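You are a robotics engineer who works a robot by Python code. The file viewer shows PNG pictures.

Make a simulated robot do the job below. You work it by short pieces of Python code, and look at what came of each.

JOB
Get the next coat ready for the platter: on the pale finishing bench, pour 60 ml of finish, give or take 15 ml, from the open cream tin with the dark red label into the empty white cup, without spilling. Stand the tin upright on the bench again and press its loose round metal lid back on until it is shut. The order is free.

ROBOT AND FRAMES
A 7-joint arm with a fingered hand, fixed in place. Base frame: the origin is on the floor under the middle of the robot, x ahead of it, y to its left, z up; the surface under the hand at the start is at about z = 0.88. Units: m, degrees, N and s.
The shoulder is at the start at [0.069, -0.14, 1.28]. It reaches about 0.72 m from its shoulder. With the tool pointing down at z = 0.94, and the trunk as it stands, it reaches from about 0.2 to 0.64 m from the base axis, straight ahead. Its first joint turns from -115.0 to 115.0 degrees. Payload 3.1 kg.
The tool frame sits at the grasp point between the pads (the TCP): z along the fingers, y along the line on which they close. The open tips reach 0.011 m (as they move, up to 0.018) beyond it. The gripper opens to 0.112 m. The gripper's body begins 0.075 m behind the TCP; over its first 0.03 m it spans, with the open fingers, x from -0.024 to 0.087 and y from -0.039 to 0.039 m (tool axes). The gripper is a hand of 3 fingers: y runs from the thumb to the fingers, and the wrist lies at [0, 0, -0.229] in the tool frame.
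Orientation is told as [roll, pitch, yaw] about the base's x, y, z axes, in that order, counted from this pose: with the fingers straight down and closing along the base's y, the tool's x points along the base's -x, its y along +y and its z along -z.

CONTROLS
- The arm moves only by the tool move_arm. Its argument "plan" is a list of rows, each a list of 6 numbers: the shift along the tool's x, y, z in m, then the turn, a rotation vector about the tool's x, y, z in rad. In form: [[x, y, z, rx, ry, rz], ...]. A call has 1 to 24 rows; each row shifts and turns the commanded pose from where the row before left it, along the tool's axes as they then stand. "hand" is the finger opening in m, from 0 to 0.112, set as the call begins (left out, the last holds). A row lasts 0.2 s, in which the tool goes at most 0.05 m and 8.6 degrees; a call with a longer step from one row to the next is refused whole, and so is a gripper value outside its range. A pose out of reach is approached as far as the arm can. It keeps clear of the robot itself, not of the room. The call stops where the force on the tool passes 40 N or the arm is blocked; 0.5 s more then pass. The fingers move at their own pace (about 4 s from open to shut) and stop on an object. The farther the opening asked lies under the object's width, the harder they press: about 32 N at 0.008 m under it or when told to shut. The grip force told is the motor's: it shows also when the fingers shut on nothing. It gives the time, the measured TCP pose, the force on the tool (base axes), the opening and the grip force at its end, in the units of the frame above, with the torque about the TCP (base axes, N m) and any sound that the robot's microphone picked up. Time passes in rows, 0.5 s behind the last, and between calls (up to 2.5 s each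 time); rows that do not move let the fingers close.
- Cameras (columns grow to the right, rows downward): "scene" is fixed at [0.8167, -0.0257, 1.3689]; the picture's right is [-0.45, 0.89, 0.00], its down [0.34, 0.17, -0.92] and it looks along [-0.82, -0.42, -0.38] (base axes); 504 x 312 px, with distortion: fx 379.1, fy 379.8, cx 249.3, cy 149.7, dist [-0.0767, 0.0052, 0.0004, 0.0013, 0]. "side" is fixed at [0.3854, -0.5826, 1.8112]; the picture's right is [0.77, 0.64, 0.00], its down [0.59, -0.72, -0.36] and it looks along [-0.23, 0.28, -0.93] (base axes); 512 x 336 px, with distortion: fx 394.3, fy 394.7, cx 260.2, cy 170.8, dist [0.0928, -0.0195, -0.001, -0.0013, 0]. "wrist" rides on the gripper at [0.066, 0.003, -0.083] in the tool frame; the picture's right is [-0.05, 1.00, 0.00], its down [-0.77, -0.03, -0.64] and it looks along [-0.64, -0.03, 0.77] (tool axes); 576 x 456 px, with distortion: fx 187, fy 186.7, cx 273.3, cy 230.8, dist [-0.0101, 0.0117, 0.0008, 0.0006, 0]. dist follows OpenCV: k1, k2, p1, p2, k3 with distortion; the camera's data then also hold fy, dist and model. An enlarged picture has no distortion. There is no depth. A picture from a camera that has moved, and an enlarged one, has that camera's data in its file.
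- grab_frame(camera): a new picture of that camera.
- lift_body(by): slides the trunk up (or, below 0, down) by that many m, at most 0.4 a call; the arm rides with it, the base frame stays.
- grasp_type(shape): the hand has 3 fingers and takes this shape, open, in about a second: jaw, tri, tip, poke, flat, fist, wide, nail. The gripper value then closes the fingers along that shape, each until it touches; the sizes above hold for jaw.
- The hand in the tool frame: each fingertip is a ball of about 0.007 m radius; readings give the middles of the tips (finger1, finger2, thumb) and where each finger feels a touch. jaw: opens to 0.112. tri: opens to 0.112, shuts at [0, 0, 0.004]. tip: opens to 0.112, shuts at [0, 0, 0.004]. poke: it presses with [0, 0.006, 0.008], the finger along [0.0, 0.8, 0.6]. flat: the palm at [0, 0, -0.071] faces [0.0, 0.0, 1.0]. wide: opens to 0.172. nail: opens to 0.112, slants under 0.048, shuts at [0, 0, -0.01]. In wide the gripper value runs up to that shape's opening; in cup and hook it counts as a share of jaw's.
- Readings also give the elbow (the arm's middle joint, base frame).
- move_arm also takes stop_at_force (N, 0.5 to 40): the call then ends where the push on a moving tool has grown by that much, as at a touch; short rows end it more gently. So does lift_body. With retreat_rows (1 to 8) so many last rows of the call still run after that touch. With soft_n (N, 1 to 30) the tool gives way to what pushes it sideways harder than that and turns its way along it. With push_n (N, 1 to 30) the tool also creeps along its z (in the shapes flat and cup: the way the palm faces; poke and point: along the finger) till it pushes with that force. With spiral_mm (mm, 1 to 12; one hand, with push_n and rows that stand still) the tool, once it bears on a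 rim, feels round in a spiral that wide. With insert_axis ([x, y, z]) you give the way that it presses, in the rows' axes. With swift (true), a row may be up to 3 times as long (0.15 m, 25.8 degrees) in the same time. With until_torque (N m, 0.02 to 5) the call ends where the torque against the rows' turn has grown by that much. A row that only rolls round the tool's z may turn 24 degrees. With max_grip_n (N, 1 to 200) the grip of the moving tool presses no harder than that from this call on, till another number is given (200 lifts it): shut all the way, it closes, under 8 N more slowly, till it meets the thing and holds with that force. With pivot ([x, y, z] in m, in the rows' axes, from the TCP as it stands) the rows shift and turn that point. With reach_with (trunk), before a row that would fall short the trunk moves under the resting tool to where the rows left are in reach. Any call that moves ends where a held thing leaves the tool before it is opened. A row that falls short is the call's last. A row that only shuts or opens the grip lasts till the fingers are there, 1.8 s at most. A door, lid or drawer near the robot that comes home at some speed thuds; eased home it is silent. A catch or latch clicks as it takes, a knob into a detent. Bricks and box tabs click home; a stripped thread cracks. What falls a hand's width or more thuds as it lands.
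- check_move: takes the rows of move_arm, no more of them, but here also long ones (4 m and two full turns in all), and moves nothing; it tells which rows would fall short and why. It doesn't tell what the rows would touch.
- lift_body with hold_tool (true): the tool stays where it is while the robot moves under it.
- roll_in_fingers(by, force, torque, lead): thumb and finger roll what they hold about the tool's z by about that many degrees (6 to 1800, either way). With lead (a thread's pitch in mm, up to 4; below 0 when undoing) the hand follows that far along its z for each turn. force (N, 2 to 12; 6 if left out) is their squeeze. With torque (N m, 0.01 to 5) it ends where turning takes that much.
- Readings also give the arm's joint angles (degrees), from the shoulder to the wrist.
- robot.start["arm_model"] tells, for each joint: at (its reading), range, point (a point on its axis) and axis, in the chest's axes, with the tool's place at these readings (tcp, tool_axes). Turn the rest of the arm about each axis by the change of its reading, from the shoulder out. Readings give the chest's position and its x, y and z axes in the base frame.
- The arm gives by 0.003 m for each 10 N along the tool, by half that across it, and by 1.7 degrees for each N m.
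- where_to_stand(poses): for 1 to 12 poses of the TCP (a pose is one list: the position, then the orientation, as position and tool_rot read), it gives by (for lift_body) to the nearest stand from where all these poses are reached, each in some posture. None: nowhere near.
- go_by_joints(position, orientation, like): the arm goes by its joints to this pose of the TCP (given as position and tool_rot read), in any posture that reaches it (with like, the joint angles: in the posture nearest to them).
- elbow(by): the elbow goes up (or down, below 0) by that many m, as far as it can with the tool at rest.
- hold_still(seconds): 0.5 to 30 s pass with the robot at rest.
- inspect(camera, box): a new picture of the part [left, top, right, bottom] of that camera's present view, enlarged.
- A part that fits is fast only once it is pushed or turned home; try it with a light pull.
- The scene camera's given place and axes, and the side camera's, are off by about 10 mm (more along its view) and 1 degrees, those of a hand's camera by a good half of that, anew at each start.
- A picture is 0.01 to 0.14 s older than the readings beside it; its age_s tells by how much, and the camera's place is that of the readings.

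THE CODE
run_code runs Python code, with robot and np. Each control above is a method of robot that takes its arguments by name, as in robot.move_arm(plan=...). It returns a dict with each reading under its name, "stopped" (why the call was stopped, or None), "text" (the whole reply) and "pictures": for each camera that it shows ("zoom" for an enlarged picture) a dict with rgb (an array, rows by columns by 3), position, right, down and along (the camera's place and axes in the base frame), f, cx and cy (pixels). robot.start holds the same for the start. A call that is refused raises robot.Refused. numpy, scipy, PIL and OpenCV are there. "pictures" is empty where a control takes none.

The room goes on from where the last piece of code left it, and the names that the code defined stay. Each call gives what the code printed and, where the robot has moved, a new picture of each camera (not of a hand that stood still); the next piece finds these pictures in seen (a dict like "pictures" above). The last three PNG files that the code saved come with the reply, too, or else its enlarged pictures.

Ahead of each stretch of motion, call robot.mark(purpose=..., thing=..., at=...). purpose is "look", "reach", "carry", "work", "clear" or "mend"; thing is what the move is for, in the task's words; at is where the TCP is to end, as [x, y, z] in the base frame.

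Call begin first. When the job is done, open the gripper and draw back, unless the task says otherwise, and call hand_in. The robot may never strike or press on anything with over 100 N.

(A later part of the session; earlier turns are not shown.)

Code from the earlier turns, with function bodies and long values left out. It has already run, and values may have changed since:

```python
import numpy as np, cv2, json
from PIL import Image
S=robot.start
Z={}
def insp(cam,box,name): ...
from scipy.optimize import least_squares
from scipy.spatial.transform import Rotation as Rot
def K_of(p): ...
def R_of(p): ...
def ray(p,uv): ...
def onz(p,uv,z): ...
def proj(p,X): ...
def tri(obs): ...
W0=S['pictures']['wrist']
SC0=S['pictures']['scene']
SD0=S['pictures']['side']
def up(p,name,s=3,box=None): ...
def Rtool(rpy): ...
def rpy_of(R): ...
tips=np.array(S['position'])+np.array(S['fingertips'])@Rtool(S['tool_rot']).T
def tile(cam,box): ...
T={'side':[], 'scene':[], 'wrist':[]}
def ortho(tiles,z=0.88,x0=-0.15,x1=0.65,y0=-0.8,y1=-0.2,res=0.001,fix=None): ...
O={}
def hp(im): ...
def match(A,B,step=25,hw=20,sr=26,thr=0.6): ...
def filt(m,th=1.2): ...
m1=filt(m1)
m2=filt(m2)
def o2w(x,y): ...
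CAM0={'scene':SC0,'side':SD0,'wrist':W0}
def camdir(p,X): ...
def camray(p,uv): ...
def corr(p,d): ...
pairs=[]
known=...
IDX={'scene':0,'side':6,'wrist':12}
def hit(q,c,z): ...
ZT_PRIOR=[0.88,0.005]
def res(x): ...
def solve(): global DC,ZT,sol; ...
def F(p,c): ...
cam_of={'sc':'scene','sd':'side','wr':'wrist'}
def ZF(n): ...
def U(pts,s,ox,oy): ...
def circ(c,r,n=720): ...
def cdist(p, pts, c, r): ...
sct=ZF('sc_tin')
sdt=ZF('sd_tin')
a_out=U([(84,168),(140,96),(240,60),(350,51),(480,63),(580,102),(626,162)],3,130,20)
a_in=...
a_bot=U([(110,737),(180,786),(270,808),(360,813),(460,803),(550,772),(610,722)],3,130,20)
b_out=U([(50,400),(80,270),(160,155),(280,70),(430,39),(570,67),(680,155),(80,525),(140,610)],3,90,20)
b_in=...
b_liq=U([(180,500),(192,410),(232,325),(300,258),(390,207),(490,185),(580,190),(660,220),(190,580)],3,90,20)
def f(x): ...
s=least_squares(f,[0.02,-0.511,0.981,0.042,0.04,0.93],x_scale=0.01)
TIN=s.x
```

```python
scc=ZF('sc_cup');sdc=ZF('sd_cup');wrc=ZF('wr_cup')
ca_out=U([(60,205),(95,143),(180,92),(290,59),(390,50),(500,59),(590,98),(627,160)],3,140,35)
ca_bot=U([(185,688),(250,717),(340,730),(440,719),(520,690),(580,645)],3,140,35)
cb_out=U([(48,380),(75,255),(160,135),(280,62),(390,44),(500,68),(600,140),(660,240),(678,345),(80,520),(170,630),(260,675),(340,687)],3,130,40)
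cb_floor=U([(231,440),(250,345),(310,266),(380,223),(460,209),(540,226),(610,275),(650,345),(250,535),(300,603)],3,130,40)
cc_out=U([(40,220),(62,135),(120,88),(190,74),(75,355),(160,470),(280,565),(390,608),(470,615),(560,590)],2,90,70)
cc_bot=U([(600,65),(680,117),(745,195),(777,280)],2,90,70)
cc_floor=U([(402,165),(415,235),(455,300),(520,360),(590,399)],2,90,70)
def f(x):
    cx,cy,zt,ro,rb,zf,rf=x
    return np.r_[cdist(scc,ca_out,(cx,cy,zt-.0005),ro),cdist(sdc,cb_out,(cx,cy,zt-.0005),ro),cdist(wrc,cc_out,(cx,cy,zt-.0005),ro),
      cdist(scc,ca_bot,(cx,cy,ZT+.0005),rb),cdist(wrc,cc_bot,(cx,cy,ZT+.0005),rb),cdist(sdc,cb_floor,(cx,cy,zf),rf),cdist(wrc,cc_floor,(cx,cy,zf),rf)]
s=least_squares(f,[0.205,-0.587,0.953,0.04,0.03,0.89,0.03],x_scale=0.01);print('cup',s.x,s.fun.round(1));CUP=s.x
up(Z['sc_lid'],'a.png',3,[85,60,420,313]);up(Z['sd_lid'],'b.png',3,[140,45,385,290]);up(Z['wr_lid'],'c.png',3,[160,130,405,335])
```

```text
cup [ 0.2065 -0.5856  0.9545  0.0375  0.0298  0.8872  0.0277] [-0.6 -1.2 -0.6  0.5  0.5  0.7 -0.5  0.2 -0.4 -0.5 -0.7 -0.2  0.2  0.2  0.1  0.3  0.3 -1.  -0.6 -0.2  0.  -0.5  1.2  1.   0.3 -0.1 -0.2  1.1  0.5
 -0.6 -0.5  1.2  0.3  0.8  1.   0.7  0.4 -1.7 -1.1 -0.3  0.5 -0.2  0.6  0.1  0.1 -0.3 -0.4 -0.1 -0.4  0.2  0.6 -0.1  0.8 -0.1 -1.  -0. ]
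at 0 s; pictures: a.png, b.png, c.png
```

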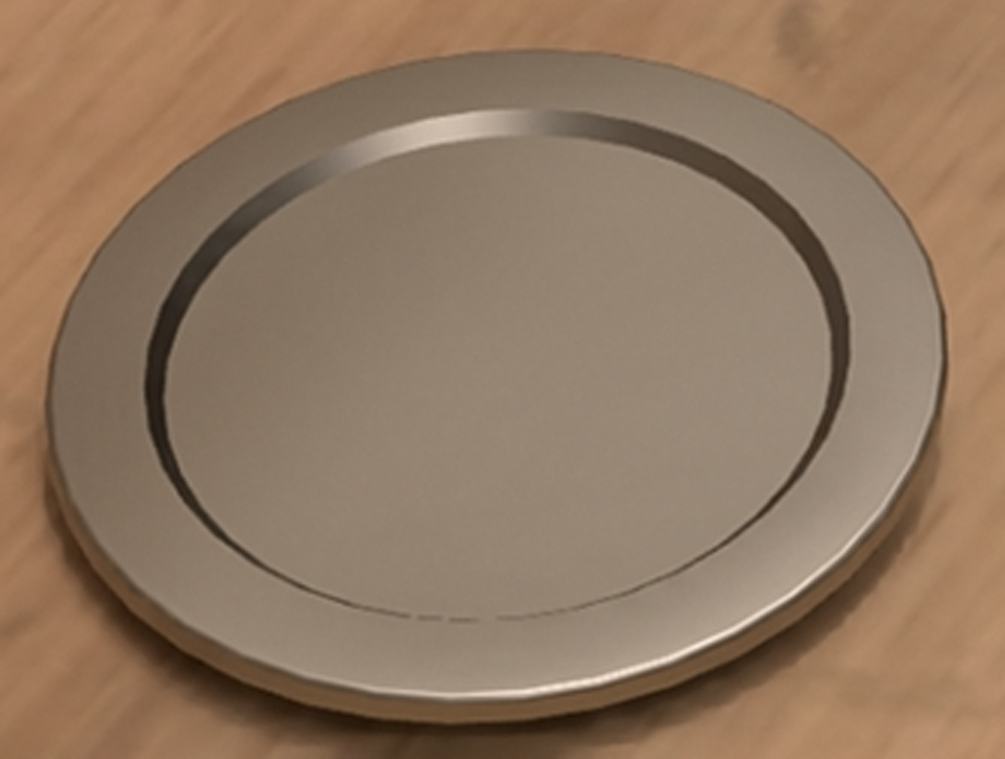

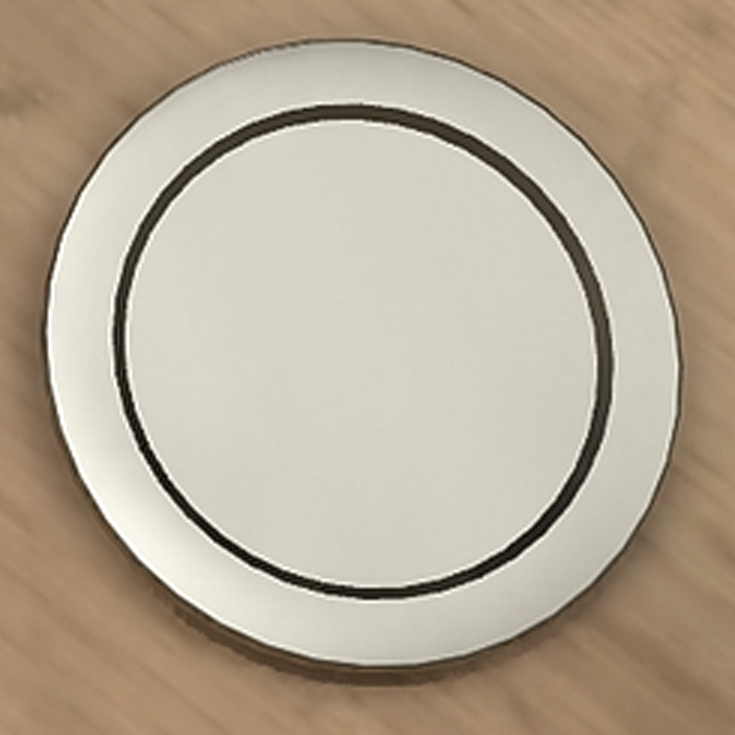

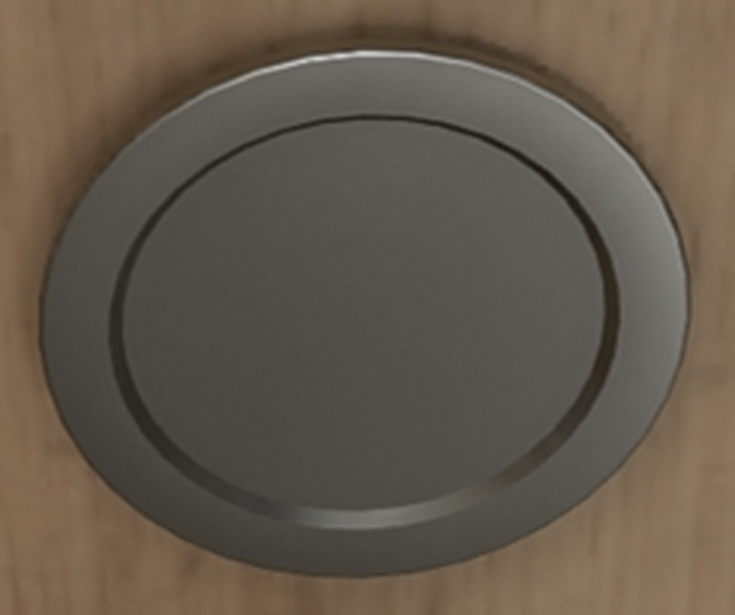

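```python
scl=ZF('sc_lid');sdl=ZF('sd_lid');wrl=ZF('wr_lid')
la_out=U([(47,400),(80,275),(190,155),(350,73),(520,48),(690,70),(850,152),(925,255),(946,340)],3,85,60)
la_in=U([(145,385),(180,265),(300,160),(420,117),(520,108),(660,128),(790,208),(850,340),(800,485),(650,588),(470,621),(300,590),(185,500)],3,85,60)
la_bot=U([(110,590),(230,675),(350,712),(470,725),(620,708),(750,657),(860,575)],3,85,60)
lb_out=U([(43,340),(90,175),(210,68),(345,38),(500,75),(630,190),(683,360),(640,520)],3,140,45)
lb_in=U([(113,340),(160,190),(350,103),(540,175),(613,360),(540,530),(375,600),(190,525)],3,140,45)
lc_out=U([(39,325),(85,455),(200,545),(350,577),(520,540),(640,445),(691,305)],3,160,130)
lc_in=U([(109,320),(190,180),(375,114),(560,180),(620,310),(540,465),(355,529),(170,460)],3,160,130)
def f(x):
    cx,cy,zt,ro,ri,zb,ze=x
    return np.r_[cdist(scl,la_out,(cx,cy,ze),ro),cdist(sdl,lb_out,(cx,cy,ze),ro),cdist(wrl,lc_out,(cx,cy,ze),ro),
      cdist(scl,la_in,(cx,cy,zt),ri),cdist(sdl,lb_in,(cx,cy,zt),ri),cdist(wrl,lc_in,(cx,cy,zt),ri),cdist(scl,la_bot,(cx,cy,zb),ro)]
s=least_squares(f,[0.397,-0.32,0.89,0.045,0.035,0.886,0.89],x_scale=0.01);print('lid',s.x,ZT,s.fun.round(1));LID=s.x
print('clear cup',tri([(ZF('sc1'),(394,155)),(ZF('sd1'),(312,57))]))
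c=tri([(ZF('sc1'),(394,155)),(ZF('sd1'),(312,57))])[0]
print(onz(ZF('sd1'),[(277,57),(347,57)],c[2]))
print('timer',tri([(ZF('sc1'),(65,68)),(ZF('sd1'),(85,294))]))
print('platter',tri([(F(SC0,'scene'),(228,126)),(F(SD0,'side'),(8,165))]))
AM=S['arm_model']
def fk(q,chest=None,allp=False):
    ch=np.array(S['chest position'] if chest is None else chest)
    R=np.eye(3);t=np.zeros(3);pts=[]
    for i in range(7):
        a=np.array(AM['axis'][i]);a/=np.linalg.norm(a);p=np.array(AM['point'][i])
        pts.append(R@p+t)
        Ri=Rot.from_rotvec(a*np.radians(q[i]-AM['at'][i])).as_matrix()
        t=t+R@(p-Ri@p);R=R@Ri
    CA=np.array(S['chest axes']).T
    P=CA@(R@np.array(AM['tcp'])+t)+ch;RR=CA@R@np.array(AM['tool_axes']).T
    if allp: return P,RR,np.array(pts)@CA.T+ch
    return P,RR
print(fk(S['joint angles'],allp=True))
TS=[tile('side',[x,y,x+192,y+126]) for x in (0,160,320) for y in (20,115,210)]
o,_,_=ortho(TS,z=ZT,x0=-0.5,x1=0.7,y0=-0.9,y1=-0.1,fix=lambda p:F(p,'side'))
o=o.copy()
for gx in np.arange(-0.5,0.7,0.1): cv2.line(o,(int(round((gx+.5)*1000)),0),(int(round((gx+.5)*1000)),800),(0,255,255),1);cv2.putText(o,'%.1f'%gx,(int((gx+.5)*1000)+2,12),0,0.4,(255,255,0))
for gy in np.arange(-0.9,-0.1,0.1): cv2.line(o,(0,int(round((-0.1-gy)*1000))),(1200,int(round((-0.1-gy)*1000))),(0,255,255),1);cv2.putText(o,'%.1f'%gy,(2,int((-0.1-gy)*1000)-2),0,0.4,(255,255,0))
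Image.fromarray(o).save('map.png');up(SC0,'sc0.png',2)
```

```text
lid [ 0.3972 -0.3196  0.8919  0.0451  0.0355  0.8883  0.8916] 0.88479083542808 [ 0.1  0.6  0.3  1.1  0.1 -0.4 -0.4 -1.1 -0.3  0.6 -0.3 -0.4 -0.4  0.4  1.2  0.5 -0.9  0.2 -0.9 -0.9 -0.4  0.   0.3  0.5 -0.4  1.2  1.4  1.   0.
 -0.3 -1.6 -0.9  1.1  0.7  0.1  0.5 -0.7 -0.2  0.2 -0.7  2.2 -0.5 -1.8  0.6  1.6 -0.2 -1.2 -0.2 -0.1 -0.2 -0.2 -0.1 -1.   0.4 -0.9 -1.5 -0.5  0.8
  1.   1.2]
clear cup (array([ 0.0541, -0.4001,  0.9351]), [np.float64(0.0027), np.float64(0.0027)])
[[ 0.025  -0.4277  0.9351]
 [ 0.0871 -0.3769  0.9351]]
timer (array([ 0.0544, -0.7429,  0.9429]), [np.float64(0.0008), np.float64(0.0008)])
platter (array([-0.2873, -0.6755,  0.9324]), [np.float64(0.0002), np.float64(0.0002)])
(array([ 0.1798, -0.3361,  1.1932]), array([[-1.    , -0.0005,  0.    ],
       [-0.0005,  1.    , -0.    ],
       [-0.    , -0.    , -1.    ]]), array([[ 0.06  ,  0.0001,  1.2009],
       [ 0.0693, -0.1396,  1.2809],
       [ 0.0694, -0.1396,  1.3009],
       [ 0.0825, -0.1629,  1.5373],
       [ 0.1206, -0.2307,  1.5182],
       [ 0.1797, -0.3362,  1.422 ],
       [ 0.1798, -0.3362,  1.352 ]]))
at 0 s; pictures: map.png, sc0.png
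```

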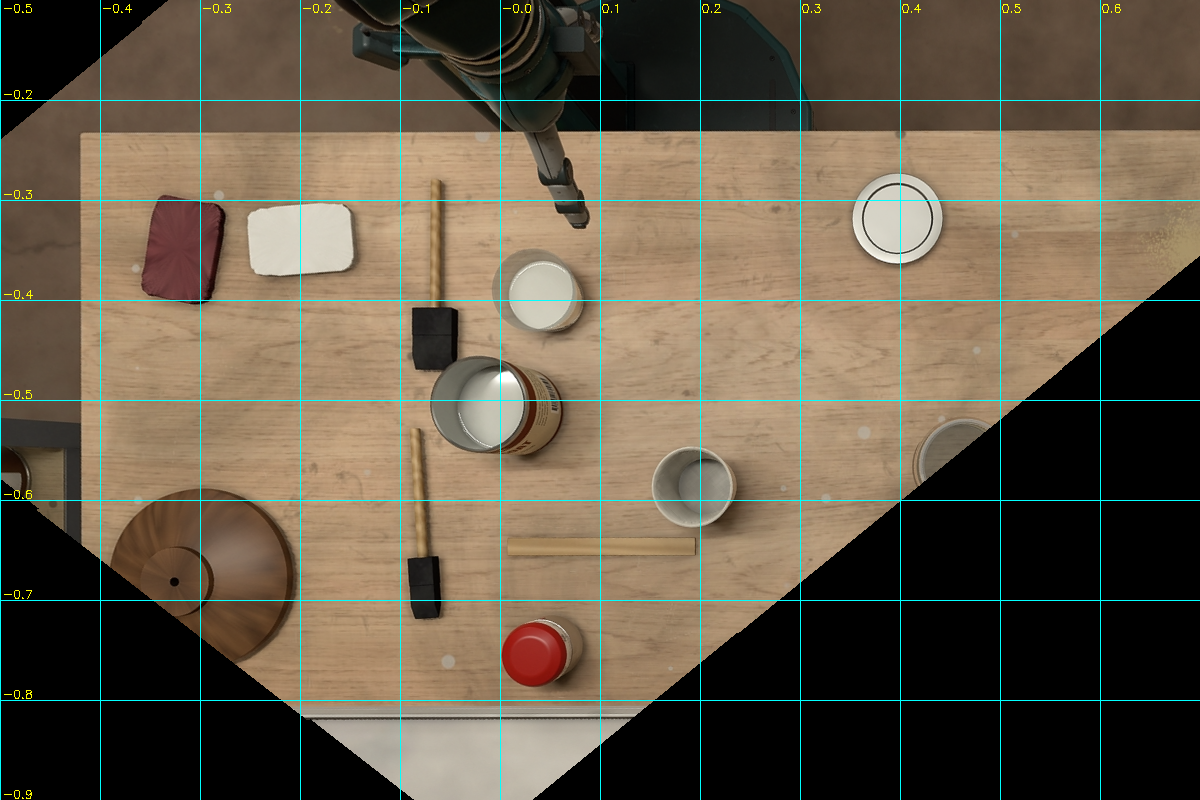

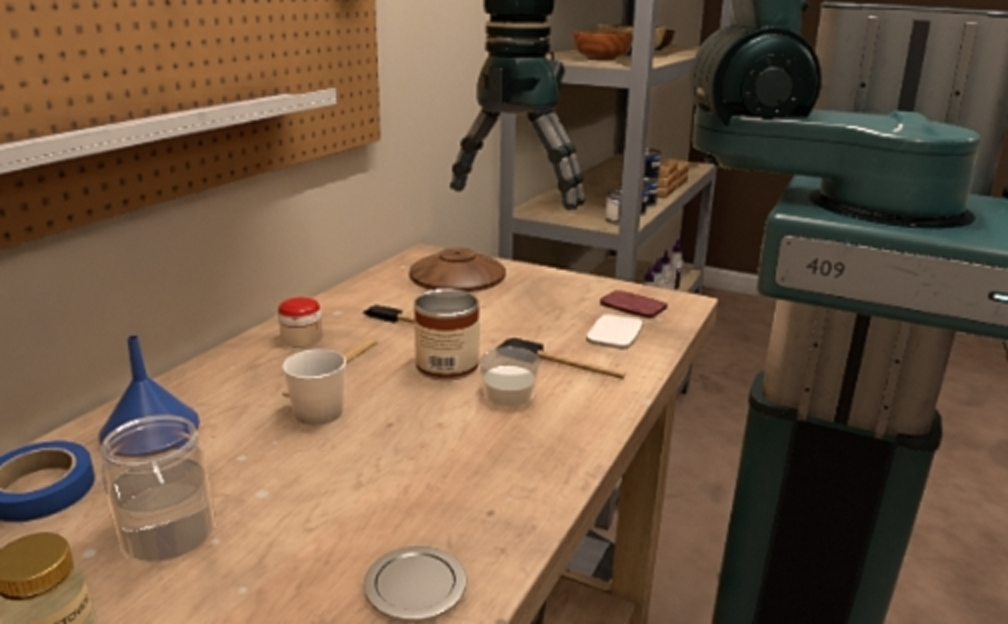

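```python
P0=np.array(S['position']);RT0=Rtool(S['tool_rot'])
def totool(X,P=P0,R=RT0): return (np.array(X)-P)@R
sch=ZF('sc_hand');sdh=ZF('sd_hand');w0=F(W0,'wrist')
def ontoolx(p,uv,x,P=P0,R=RT0):
    o=totool(p['position'],P,R);v=ray(p,uv)@R;return o+v*((x-o[0])/v[:,0])[:,None]
print('f2',ontoolx(sch,[(365,141),(386,217),(399,262.3)],-0.021)[:2],ontoolx(sch,[(399,262.3),(318,40)],-0.0107))
print('th',ontoolx(sch,[(146,113),(121,176)],-0.0105),ontoolx(sch,[(122.7,214.3),(205,30)],0))
print('th tri',[totool(tri([(sch,a),(sdh,b)])[0]) for a,b in(((146,113),(256,194)),((121,176),(232,262)))])
print('wrist f1',ontoolx(w0,U([(940,503),(878,404)],2,0,0),0.0205),'th',ontoolx(w0,U([(285,558),(301,461)],2,0,0),0.0105))
insp('scene',[215,0,305,56],'sc_wrist')
insp('side',[195,50,315,130],'sd_wrist')
up(Z['sc_hand'],'a.png',2)
```

```text
f2 [[-0.021   0.0504 -0.0409]
 [-0.021   0.0599 -0.0143]] [[-0.0107  0.0618  0.0047]
 [-0.0107  0.026  -0.0732]]
th [[-0.0105 -0.0455 -0.0397]
 [-0.0105 -0.0567 -0.0139]] [[ 0.     -0.0621  0.0042]
 [ 0.     -0.0257 -0.0713]]
th tri [array([-0.009 , -0.0465, -0.0393]), array([-0.0084, -0.0583, -0.0132])]
wrist f1 [[ 0.0205  0.0442 -0.0424]
 [ 0.0205  0.0526 -0.0187]] th [[ 0.0105 -0.0464 -0.0401]
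 [ 0.0105 -0.0568 -0.0154]]
sc_wrist {'position': array([ 0.8167, -0.0257,  1.3689]), 'right': array([-0.4541,  0.891 ,  0.    ]), 'down': array([ 0.3406,  0.1736, -0.924 ]), 'along': array([-0.8233, -0.4196, -0.3823]), 'f': 2058.6, 'cx': 193.5, 'cy': 822.9, 'age_s': 0.033, 'rgb': (313, 504, 3)}
sd_wrist {'position': array([ 0.3854, -0.5826,  1.8112]), 'right': array([0.7714, 0.6363, 0.    ]), 'down': array([ 0.5941, -0.7202, -0.3583]), 'along': array([-0.228 ,  0.2764, -0.9336]), 'f': 1661.3, 'cx': 277.4, 'cy': 503.5, 'age_s': 0.048, 'rgb': (333, 512, 3)}
at 0 s; pictures: sc_wrist.png, sd_wrist.png, a.png
```

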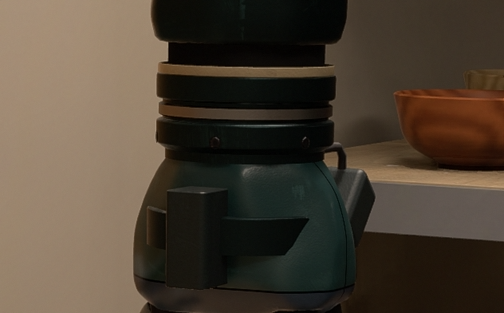

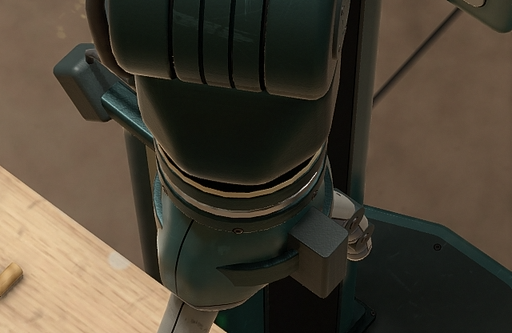

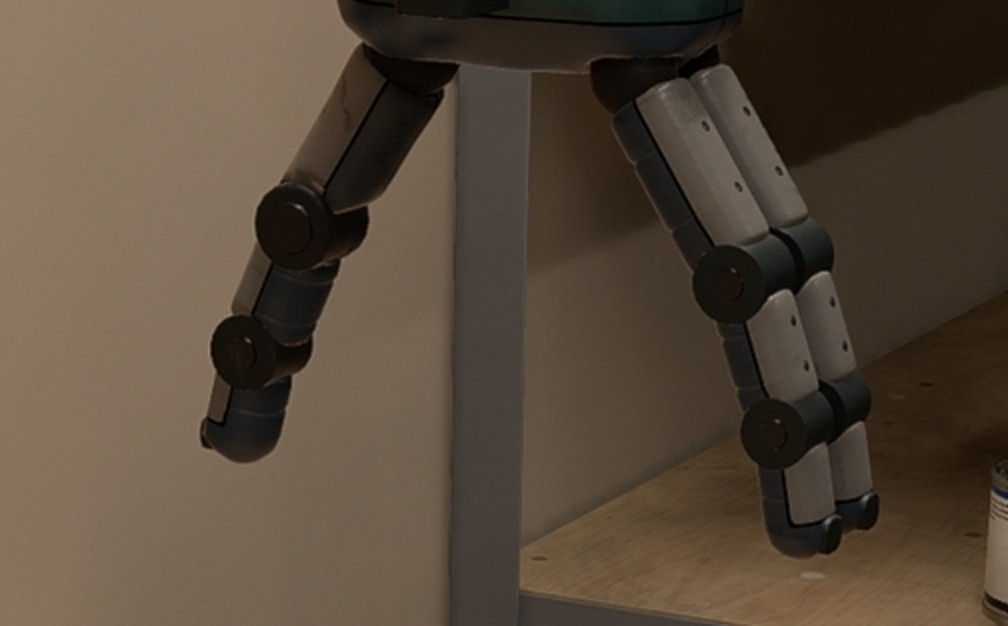

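```python
insp('scene',[213,162,297,214],'sc_cl');insp('side',[155,140,241,196],'sd_cl')
RNG=np.array(AM['range'])
def Rgrasp(head,alpha):
    h=np.radians(head);a=np.radians(alpha);hv=np.array([np.cos(h),np.sin(h),0]);zv=np.array([0,0,1.])
    z=hv*np.cos(a)-zv*np.sin(a);x=hv*np.sin(a)+zv*np.cos(a);return np.c_[x,np.cross(z,x),z]
def ik(P,R,q0,chest=None,q1=None):
    q0=np.array(q0,float)
    def f(q):
        p,r=fk(q,chest)
        return np.r_[(p-P)*1000,Rot.from_matrix(r@R.T).as_rotvec()*300,(q-q0)*0.01,0 if q1 is None else (q[0]-q1)]
    s=least_squares(f,np.clip(q0,RNG[:,0]+.1,RNG[:,1]-.1),bounds=(RNG[:,0],RNG[:,1]))
    return s.x,np.linalg.norm(s.fun[:6])
HT=TIN[2]-ZT;RO=TIN[3];RI=TIN[4]
for head in(-30,-45,-60):
  for al in (30,):
    hv=np.array([np.cos(np.radians(head)),np.sin(np.radians(head)),0])
    G=np.array([TIN[0],TIN[1],ZT+0.052]);Rg=Rgrasp(head,al)
    lip_t=Rg.T@(np.array([TIN[0],TIN[1],TIN[2]])+hv*RO-G)
    print('head',head,'al',al,rpy_of(Rg))
    for q1 in (70,100):
      for g in ([q1,20,90,80,-100,60,100],[q1,20,90,80,100,60,-100],[q1,20,90,80,80,-60,0]):
        q,e=ik(G,Rg,g,q1=q1);print('  grasp',q.round(0),round(e,1))
      q,e=ik(G,Rg,[q1,20,90,80,-100,60,100],q1=q1)
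      for th in (0,10,20,30,40,48,56,62):
        R=Rgrasp(head,al+th);lip=np.array([CUP[0],CUP[1],0])-hv*0.016+[0,0,max(CUP[2]+0.025,ZT+0.03+HT*np.cos(np.radians(th)))]
        if th<45: lip-=hv*0.04*(1-th/45)
        q,e=ik(lip-R@lip_t,R,q);print('     tilt',th,q.round(0),round(e,1))
```

```text
sc_cl {'position': array([ 0.8167, -0.0257,  1.3689]), 'right': array([-0.4541,  0.891 ,  0.    ]), 'down': array([ 0.3406,  0.1736, -0.924 ]), 'along': array([-0.8233, -0.4196, -0.3823]), 'f': 2268.9, 'cx': 217.9, 'cy': -73.3, 'age_s': 0.033, 'rgb': (313, 504, 3)}
sd_cl {'position': array([ 0.3854, -0.5826,  1.8112]), 'right': array([0.7714, 0.6363, 0.    ]), 'down': array([ 0.5941, -0.7202, -0.3583]), 'along': array([-0.228 ,  0.2764, -0.9336]), 'f': 2346.5, 'cx': 623.6, 'cy': 182.9, 'age_s': 0.048, 'rgb': (333, 512, 3)}
head -30 al 30 [  0.  60. 150.]
  grasp [  70.   63.  102.   42. -118.  -73.  126.] 0.0
  grasp [ 70.  63. 102.  42.  62.  73. -54.] 0.0
  grasp [  70.   63.  102.   42. -118.  -73.  126.] 0.0
     tilt 0 [  50.   71.   94.   53. -109.  -66.  127.] 0.0
     tilt 10 [  46.   73.   85.   59. -115.  -58.  133.] 0.0
     tilt 20 [  43.   71.   79.   63. -123.  -50.  143.] 0.0
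     tilt 30 [  44.   65.   75.   65. -135.  -44.  157.] 0.0
     tilt 40 [  56.   45.   68.   74. -146.  -35.  172.] 0.0
     tilt 48 [  71.   23.   63.   89. -143.  -24.  172.] 29.9
     tilt 56 [  70.   23.   60.   95. -145.  -19.  172.] 64.8
     tilt 62 [  69.   23.   58.   99. -146.  -16.  172.] 91.9
  grasp [ 100.   24.   92.   71. -103.  -63.  109.] 0.0
  grasp [100.  24.  92.  71.  77.  63. -71.] 0.0
  grasp [100.  24.  92.  71.  77.  63. -71.] 0.0
     tilt 0 [ 87.  25.  83.  84. -89. -59. 105.] 0.0
     tilt 10 [ 84.  25.  75.  91. -92. -49. 110.] 0.0
     tilt 20 [ 83.  21.  68.  93. -97. -38. 120.] 0.0
     tilt 30 [  83.   15.   64.   93. -111.  -30.  138.] 0.0
     tilt 40 [  81.   12.   63.   87. -137.  -27.  170.] 0.0
     tilt 48 [  71.   22.   63.   89. -143.  -24.  172.] 29.9
     tilt 56 [  70.   23.   60.   95. -145.  -19.  172.] 64.8
     tilt 62 [  69.   23.   58.   99. -146.  -16.  172.] 91.9
head -45 al 30 [  0.  60. 135.]
  grasp [ 70.  63.  92.  72. -98. -61. 109.] 0.0
  grasp [ 70.  63.  92.  72.  82.  61. -71.] 0.0
  grasp [ 70.  63.  92.  72. -98. -61. 109.] 0.0
     tilt 0 [ 50.  70.  82.  88. -81. -58. 101.] 0.0
     tilt 10 [ 48.  68.  74.  93. -83. -47. 107.] 0.0
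     tilt 20 [ 49.  61.  67.  95. -87. -36. 117.] 0.0
     tilt 30 [ 56.  48.  62.  97. -98. -25. 134.] 0.0
     tilt 40 [  65.   29.   60.   96. -126.  -19.  170.] 0.0
     tilt 48 [  78.   10.   58.  102. -123.  -12.  172.] 30.9
     tilt 56 [  77.    9.   56.  106. -123.   -8.  172.] 66.5
     tilt 62 [  77.    8.   55.  109. -122.   -5.  172.] 93.8
  grasp [100.  24.  88.  90. -80. -60.  93.] 0.0
  grasp [100.  24.  88.  90. 100.  60. -87.] 0.0
  grasp [100.  24.  88.  90. -80. -60.  93.] 0.0
     tilt 0 [ 84.  25.  80. 106. -61. -63.  84.] 0.0
     tilt 10 [ 81.  23.  70. 111. -59. -50.  89.] 0.0
     tilt 20 [ 80.  20.  63. 111. -61. -37.  98.] 0.0
     tilt 30 [ 82.  12.  59. 108. -71. -23. 115.] 0.0
     tilt 40 [  82.    5.   58.  100. -116.  -15.  166.] 0.0
     tilt 48 [  78.   10.   58.  102. -123.  -12.  172.] 30.9
     tilt 56 [  77.    9.   56.  106. -123.   -8.  172.] 66.5
     tilt 62 [  77.    8.   55.  109. -122.   -5.  172.] 93.8
head -60 al 30 [  0.  60. 120.]
  grasp [ 70.  62.  88.  90. -73. -59.  92.] 0.0
  grasp [ 70.  62.  88.  90. 107.  59. -88.] 0.0
  grasp [ 70.  62.  88.  90. -73. -59.  92.] 0.0
     tilt 0 [ 48.  65.  80. 107. -50. -64.  84.] 0.0
     tilt 10 [ 47.  62.  70. 111. -48. -51.  88.] 0.0
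     tilt 20 [ 48.  56.  63. 111. -49. -36.  96.] 0.0
     tilt 30 [ 54.  43.  59. 110. -55. -22. 109.] 0.0
     tilt 40 [ 74.  11.  56. 107. -82.  -8. 148.] 0.0
     tilt 48 [  78.    3.   57.  107. -103.   -5.  172.] 27.8
     tilt 56 [  78.    3.   55.  110. -102.   -3.  172.] 64.2
     tilt 62 [  77.    2.   55.  112. -102.   -1.  172.] 92.1
  grasp [100.  19.  87. 103. -55. -65.  81.] 0.0
  grasp [100.  19.  87. 103. 125.  65. -99.] 0.0
  grasp [100.  19.  87. 103. -55. -65.  81.] 0.0
     tilt 0 [ 80.  19.  81. 119. -33. -76.  78.] 0.0
     tilt 10 [ 78.  17.  70. 123. -30. -61.  81.] 0.0
     tilt 20 [ 77.  15.  62. 122. -29. -44.  87.] 0.0
     tilt 30 [ 77.  10.  57. 117. -33. -25.  97.] 0.0
     tilt 40 [ 83.  -2.  56. 108. -73.  -7. 143.] 0.0
     tilt 48 [  78.    3.   57.  107. -103.   -5.  172.] 27.8
     tilt 56 [  78.    3.   55.  110. -102.   -3.  172.] 64.2
     tilt 62 [  77.    2.   55.  112. -102.   -1.  172.] 92.1
at 0 s; pictures: sc_cl.png, sd_cl.png
```

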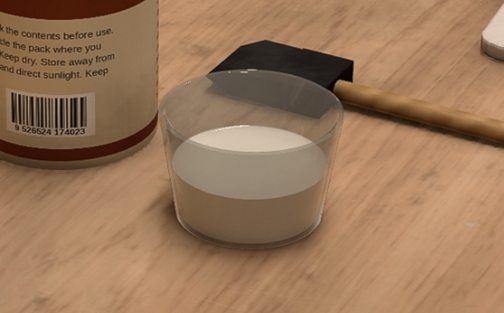

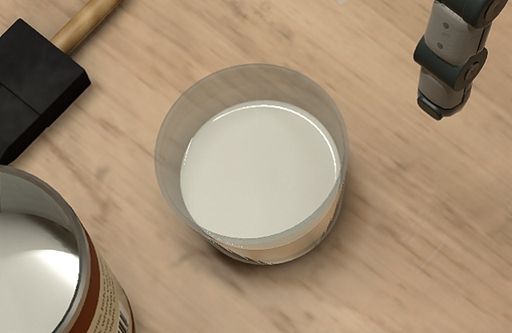

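```python
def f(x): return np.r_[cdist(ZF('sc_cl'),[(160,107),(185,81),(250,68),(315,83),(343,113),(310,147),(255,155),(190,141)],x[:3],x[3]),cdist(ZF('sd_cl'),[(154,155),(185,92),(258,63),(322,88),(350,150),(320,218),(250,249),(180,218)],x[:3],x[3])]
s=least_squares(f,[0.054,-0.4,0.935,0.04],x_scale=0.01);CL=s.x;print(CL,CL[2]-ZT,s.fun.round(1))
for head in(-22,-30,-38):
    al=30
    hv=np.array([np.cos(np.radians(head)),np.sin(np.radians(head)),0])
    G=np.array([TIN[0],TIN[1],ZT+0.055]);Rg=Rgrasp(head,al)
    lip_t=Rg.T@(np.array([TIN[0],TIN[1],TIN[2]])+hv*RO-G)
    print('head',head,'al',al,rpy_of(Rg))
    q,e=ik(G-hv*0.065+[0,0,0.05],Rg,[100,24,92,71,77,63,-71],q1=100);print('  pre',q.round(0),round(e,1))
    qpre=q
    q,e=ik(G,Rg,q);print('  grasp',q.round(0),round(e,1),fk(q,allp=True)[2][3:])
    for th in (0,10,20,30,40,48,56,62):
        R=Rgrasp(head,al+th);lip=np.array([CUP[0],CUP[1],0])-hv*0.016+[0,0,max(CUP[2]+0.025,ZT+0.03+HT*np.cos(np.radians(th)))]
        if th<45: lip-=hv*0.04*(1-th/45)
        q,e=ik(lip-R@lip_t,R,q);print('     tilt',th,q.round(0),round(e,1))
    for t in np.linspace(0,1,9):
        qq=np.array(S['joint angles'])*(1-t)+qpre*t;p,r=fk(qq);print('   path',p,(p+r@[0,-.063,0]),(p+r@[0,.063,0]))
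```

```text
[ 0.0529 -0.3995  0.9344  0.0396] 0.04963493660529317 [-3.3 -0.7  1.7  0.1  0.   1.   0.1 -2.7  0.6 -0.2  0.2 -1.  -0.3  1.2  4.  -0.7]
head -22 al 30 [  0.  60. 158.]
  pre [100.  33.  85.  66.  57.  73. -62.] 0.0
  grasp [ 97.  28.  96.  57.  65.  69. -62.] 0.0 [[-0.0873 -0.3285  1.2423]
 [-0.1229 -0.3799  1.1923]
 [-0.1623 -0.4368  1.0542]
 [-0.1062 -0.4595  1.0192]]
     tilt 0 [ 84.  29.  88.  66.  75.  64. -61.] 0.0
     tilt 10 [ 81.  30.  79.  74.  71.  54. -57.] 0.0
     tilt 20 [ 79.  28.  73.  79.  64.  45. -48.] 0.0
     tilt 30 [ 77.  24.  68.  80.  52.  38. -33.] 0.0
     tilt 40 [ 75.  20.  67.  76.  34.  36. -11.] 0.0
     tilt 48 [73. 18. 68. 71. 18. 38.  6.] 0.0
     tilt 56 [71. 16. 69. 65.  5. 45. 21.] 0.0
     tilt 62 [71. 14. 71. 58. -2. 51. 29.] 0.0
   path [ 0.1798 -0.3361  1.1932] [ 0.1798 -0.3991  1.1932] [ 0.1797 -0.2731  1.1932]
   path [ 0.1708 -0.3593  1.1765] [ 0.1448 -0.416   1.1679] [ 0.1968 -0.3025  1.1851]
   path [ 0.1578 -0.3848  1.1562] [ 0.1114 -0.424   1.1394] [ 0.2041 -0.3455  1.173 ]
   path [ 0.1392 -0.4112  1.1327] [ 0.0823 -0.4253  1.1097] [ 0.1961 -0.397   1.1557]
   path [ 0.1144 -0.4365  1.1065] [ 0.0586 -0.4231  1.0804] [ 0.1701 -0.4499  1.1326]
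   path [ 0.0831 -0.4587  1.0783] [ 0.0397 -0.4207  1.0531] [ 0.1266 -0.4967  1.1036]
   path [ 0.0462 -0.4756  1.0489] [ 0.0232 -0.4206  1.0286] [ 0.0691 -0.5307  1.0693]
   path [ 0.0048 -0.4854  1.0191] [ 0.0059 -0.4235  1.0075] [ 0.0037 -0.5474  1.0308]
   path [-0.0389 -0.4867  0.9898] [-0.0153 -0.4283  0.9898] [-0.0625 -0.5452  0.9898]
head -30 al 30 [  0.  60. 150.]
  pre [100.  35.  80.  81.  66.  66. -70.] 0.0
  grasp [ 96.  30.  92.  70.  75.  63. -70.] 0.0 [[-0.0909 -0.3295  1.2602]
 [-0.1225 -0.3735  1.2012]
 [-0.1502 -0.4119  1.0542]
 [-0.0977 -0.4423  1.0192]]
     tilt 0 [ 82.  32.  83.  83.  88.  59. -74.] 0.0
     tilt 10 [ 79.  31.  74.  89.  85.  49. -68.] 0.0
     tilt 20 [ 78.  27.  68.  92.  80.  39. -58.] 0.0
     tilt 30 [ 79.  21.  64.  91.  67.  31. -40.] 0.0
     tilt 40 [ 78.  16.  63.  86.  41.  28. -10.] 0.0
     tilt 48 [75. 15. 65. 79. 20. 32. 14.] 0.0
     tilt 56 [73. 14. 66. 71.  5. 40. 30.] 0.0
     tilt 62 [72. 12. 69. 64. -2. 49. 38.] 0.0
   path [ 0.1798 -0.3361  1.1932] [ 0.1798 -0.3991  1.1932] [ 0.1797 -0.2731  1.1932]
   path [ 0.1706 -0.3522  1.1735] [ 0.1447 -0.4089  1.164 ] [ 0.1964 -0.2956  1.1829]
   path [ 0.1591 -0.3718  1.1521] [ 0.113  -0.4106  1.1337] [ 0.2052 -0.333   1.1705]
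   path [ 0.1434 -0.3942  1.1291] [ 0.0871 -0.4072  1.1039] [ 0.1997 -0.3811  1.1543]
   path [ 0.1217 -0.418   1.1044] [ 0.0675 -0.4028  1.076 ] [ 0.1758 -0.4332  1.1328]
   path [ 0.0928 -0.4411  1.0781] [ 0.0525 -0.4011  1.0507] [ 0.1331 -0.481   1.1054]
   path [ 0.0564 -0.4607  1.0501] [ 0.0385 -0.4044  1.0281] [ 0.0743 -0.517   1.072 ]
   path [ 0.0132 -0.4741  1.0206] [ 0.0212 -0.4128  1.0081] [ 0.0052 -0.5353  1.033 ]
   path [-0.035  -0.4786  0.9898] [-0.0035 -0.424   0.9898] [-0.0665 -0.5332  0.9898]
head -38 al 30 [  0.  60. 142.]
  pre [100.  36.  77.  94.  77.  62. -80.] 0.0
  grasp [ 95.  31.  89.  81.  86.  60. -78.] 0.0 [[-0.0916 -0.33    1.2719]
 [-0.1186 -0.367   1.2062]
 [-0.1347 -0.389   1.0542]
 [-0.087  -0.4264  1.0192]]
     tilt 0 [ 79.  34.  80.  96. 102.  59. -85.] 0.0
     tilt 10 [ 77.  32.  71. 101. 102.  48. -80.] 0.0
     tilt 20 [ 76.  28.  65. 102.  98.  36. -70.] 0.0
     tilt 30 [ 79.  18.  61. 101.  86.  25. -50.] 0.0
     tilt 40 [ 79.  12.  60.  94.  51.  21. -10.] 0.0
     tilt 48 [75. 13. 62. 85. 21. 26. 21.] 0.0
     tilt 56 [73. 13. 64. 76.  5. 37. 39.] 0.0
     tilt 62 [72. 11. 67. 68. -2. 47. 46.] 0.0
   path [ 0.1798 -0.3361  1.1932] [ 0.1798 -0.3991  1.1932] [ 0.1797 -0.2731  1.1932]
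   path [ 0.1715 -0.3452  1.1708] [ 0.1458 -0.4017  1.1601] [ 0.1972 -0.2886  1.1814]
   path [ 0.1629 -0.3593  1.1489] [ 0.1172 -0.3975  1.1283] [ 0.2086 -0.3211  1.1694]
   path [ 0.151  -0.3787  1.1268] [ 0.0958 -0.3905  1.0989] [ 0.2063 -0.367   1.1548]
   path [ 0.1328 -0.4023  1.1039] [ 0.0809 -0.3852  1.0726] [ 0.1847 -0.4194  1.1352]
   path [ 0.1059 -0.4272  1.0794] [ 0.0695 -0.3854  1.0495] [ 0.1423 -0.4691  1.1093]
   path [ 0.0691 -0.4499  1.0525] [ 0.057  -0.3928  1.0289] [ 0.0813 -0.507   1.0761]
   path [ 0.0231 -0.4659  1.0227] [ 0.0381 -0.4062  1.0095] [ 0.0081 -0.5256  1.0359]
   path [-0.0299 -0.4711  0.9898] [ 0.0089 -0.4214  0.9898] [-0.0687 -0.5207  0.9898]
at 0 s; pictures: none, as the robot has not moved
```

```python
HEAD=-30;AL=30
hv=np.array([np.cos(np.radians(HEAD)),np.sin(np.radians(HEAD)),0]);Rg=Rgrasp(HEAD,AL)
G=np.array([TIN[0],TIN[1],ZT+0.055])
PRE=G-hv*0.065+[0,0,0.058]
qpre,e=ik(PRE,Rg,[100,35,80,81,66,66,-70],q1=98);print(qpre,e)
robot.mark(purpose='reach',thing='open cream tin with the dark red label',at=G.round(4).tolist())
r=robot.go_by_joints(position=PRE.round(4).tolist(),orientation=rpy_of(Rg).round(2).tolist(),like=qpre.round(1).tolist())
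print(r['text']);last=r;print(PRE)
```

```text
[ 98.0006  37.7661  78.5181  81.9043  64.9894  66.89   -69.4711] 8.838842107553476e-05
clock: 3.7
position: [-0.0338, -0.4786, 0.9966]
tool_rot: [-0.1, 60.0, 149.9]
wrist_force: [0.0, -0.3, -1.2]
ft_torque: [0.01, 0.01, -0.02]
grip_width: 0.112
grip_force: 0.1
shape: jaw
fingertips: [[0.0094, 0.061, 0.0042], [-0.0107, 0.0622, 0.0046], [0.0, -0.0642, 0.0045]]
joint angles: [96.9, 39.1, 77.3, 83.2, 64.7, 66.8, -69.6]
elbow: [-0.1273, -0.3038, 1.3152]
trunk travel left (down, up): [-0.877, 0.113]
chest position: [-0.0017, -0.0005, 1.2972]
chest axes: [[1.0, 0.0, 0.002], [0.0, 1.0, 0.0015], [-0.002, -0.0015, 1.0]]
[-0.035  -0.4786  0.9978]
at 4 s; pictures: scene, wrist, side
```

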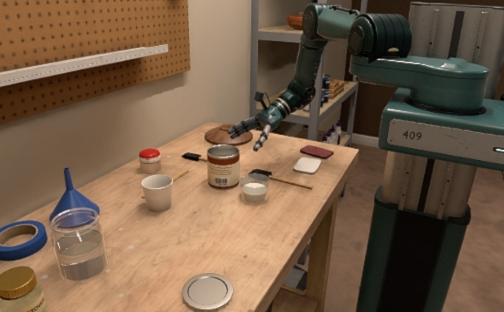

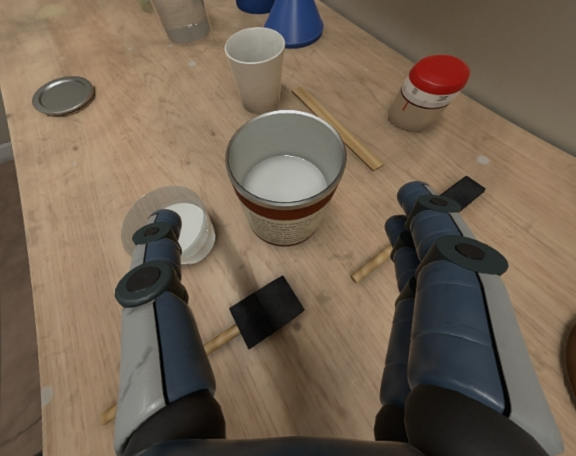

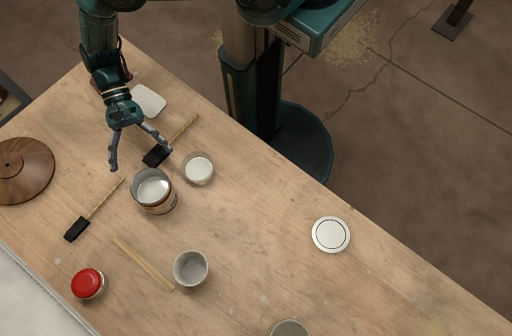

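```python
W1=seen['wrist'];P1=np.array(last['position']);RT1=Rtool(last['tool_rot']);tips1=P1+np.array(last['fingertips'])@RT1.T
TW1=[tile('wrist',[x,y,x+192,y+152]) for x in (0,130,260,384) for y in (0,120,240)]
Ow,_,_=ortho(TW1,z=ZT,fix=lambda p:F(p,'wrist'));Os,_,_=ortho(T['side'],z=ZT,fix=lambda p:F(p,'side'))
def addpairs(Ow,Os,Wn):
    m=filt(match(Os,Ow,thr=0.55));d=np.array([np.array(v[:2])-k for k,v in m.items()]);print(len(m),d.mean(0),d.std(0))
    o2=lambda x,y:np.array([-0.15+x*0.001,-0.2-y*0.001,ZT])
    pairs.append(('side',SD0,camdir(F(SD0,'side'),[o2(*k) for k in m]),'wrist',Wn,camdir(F(Wn,'wrist'),[o2(*v[:2]) for v in m.values()])))
addpairs(Ow,Os,W1)
solve()
insp('scene',[205,110,289,162],'sc_h1');insp('side',[96,125,182,181],'sd_h1');insp('wrist',[206,100,366,226],'wr_tin1')
def overlay(p,name,curves=(),pts=(),s=2):
    im=cv2.resize(np.asarray(p['rgb']).astype(np.uint8),None,fx=s,fy=s,interpolation=cv2.INTER_CUBIC)
    for C in curves:
        for uv in (proj(p,C[::10])+.5)*s-.5:
            if np.abs(uv).max()<1e4: cv2.circle(im,(int(round(uv[0])),int(round(uv[1]))),1,(0,255,0),-1)
    for X in pts:
        uv=(proj(p,X)[0]+.5)*s-.5;cv2.drawMarker(im,(int(round(uv[0])),int(round(uv[1]))),(255,0,255),0,12,1)
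    Image.fromarray(im).save(name)
overlay(ZF('sc_h1'),'a.png',pts=tips1);overlay(ZF('sd_h1'),'b.png',pts=tips1)
up(Z['wr_tin1'],'c.png',2)
```

```text
184 [-6.5221  0.1944] [2.122  0.9809]
scene [ -5.08    -0.3054 -11.8766] [ 0.0437  0.3074 -0.8296] sd [0.8639 0.7101 2.1664] [0.0309 0.0596 0.0321]
side [ 5.3052 -5.0365 -7.0953] [-0.1464  0.2681  0.4253] sd [1.536  1.3751 1.7518] [0.0795 0.0908 0.0467]
wrist [-7.537   2.6358 11.679 ] [ 0.442  -0.1254  0.3956] sd [0.3603 0.3091 0.4891] [0.0234 0.026  0.0536]
zt 0.883643828526714 0.0007704639449157786 rms 0.232743377849738 [ 0.5084 -0.9873 -0.4729  0.0974 -0.2696  0.0277  0.2828  0.3769 -1.7547 -1.0293  0.7121  0.5393  0.149   0.3805  0.399  -0.7688  0.7623 -0.0208
 -0.9291 -0.3906 -0.3724]
sc_h1 {'position': array([ 0.8167, -0.0257,  1.3689]), 'right': array([-0.4541,  0.891 ,  0.    ]), 'down': array([ 0.3406,  0.1736, -0.924 ]), 'along': array([-0.8233, -0.4196, -0.3823]), 'f': 2271.3, 'cx': 265.8, 'cy': 238.3, 'age_s': 0.048, 'rgb': (313, 504, 3)}
sd_h1 {'position': array([ 0.3854, -0.5826,  1.8112]), 'right': array([0.7714, 0.6363, 0.    ]), 'down': array([ 0.5941, -0.7202, -0.3583]), 'along': array([-0.228 ,  0.2764, -0.9336]), 'f': 2356.7, 'cx': 971.1, 'cy': 271.7, 'age_s': 0.029, 'rgb': (333, 512, 3)}
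wr_tin1 {'position': array([-0.0707, -0.4616,  1.0978]), 'right': array([-0.5174, -0.8548, -0.0413]), 'down': array([-0.7946,  0.4978, -0.3477]), 'along': array([ 0.3177, -0.1472, -0.9367]), 'f': 670.2, 'cx': 242.5, 'cy': 471.4, 'age_s': 0.034, 'rgb': (454, 576, 3)}
at 4 s; pictures: a.png, b.png, c.png
```

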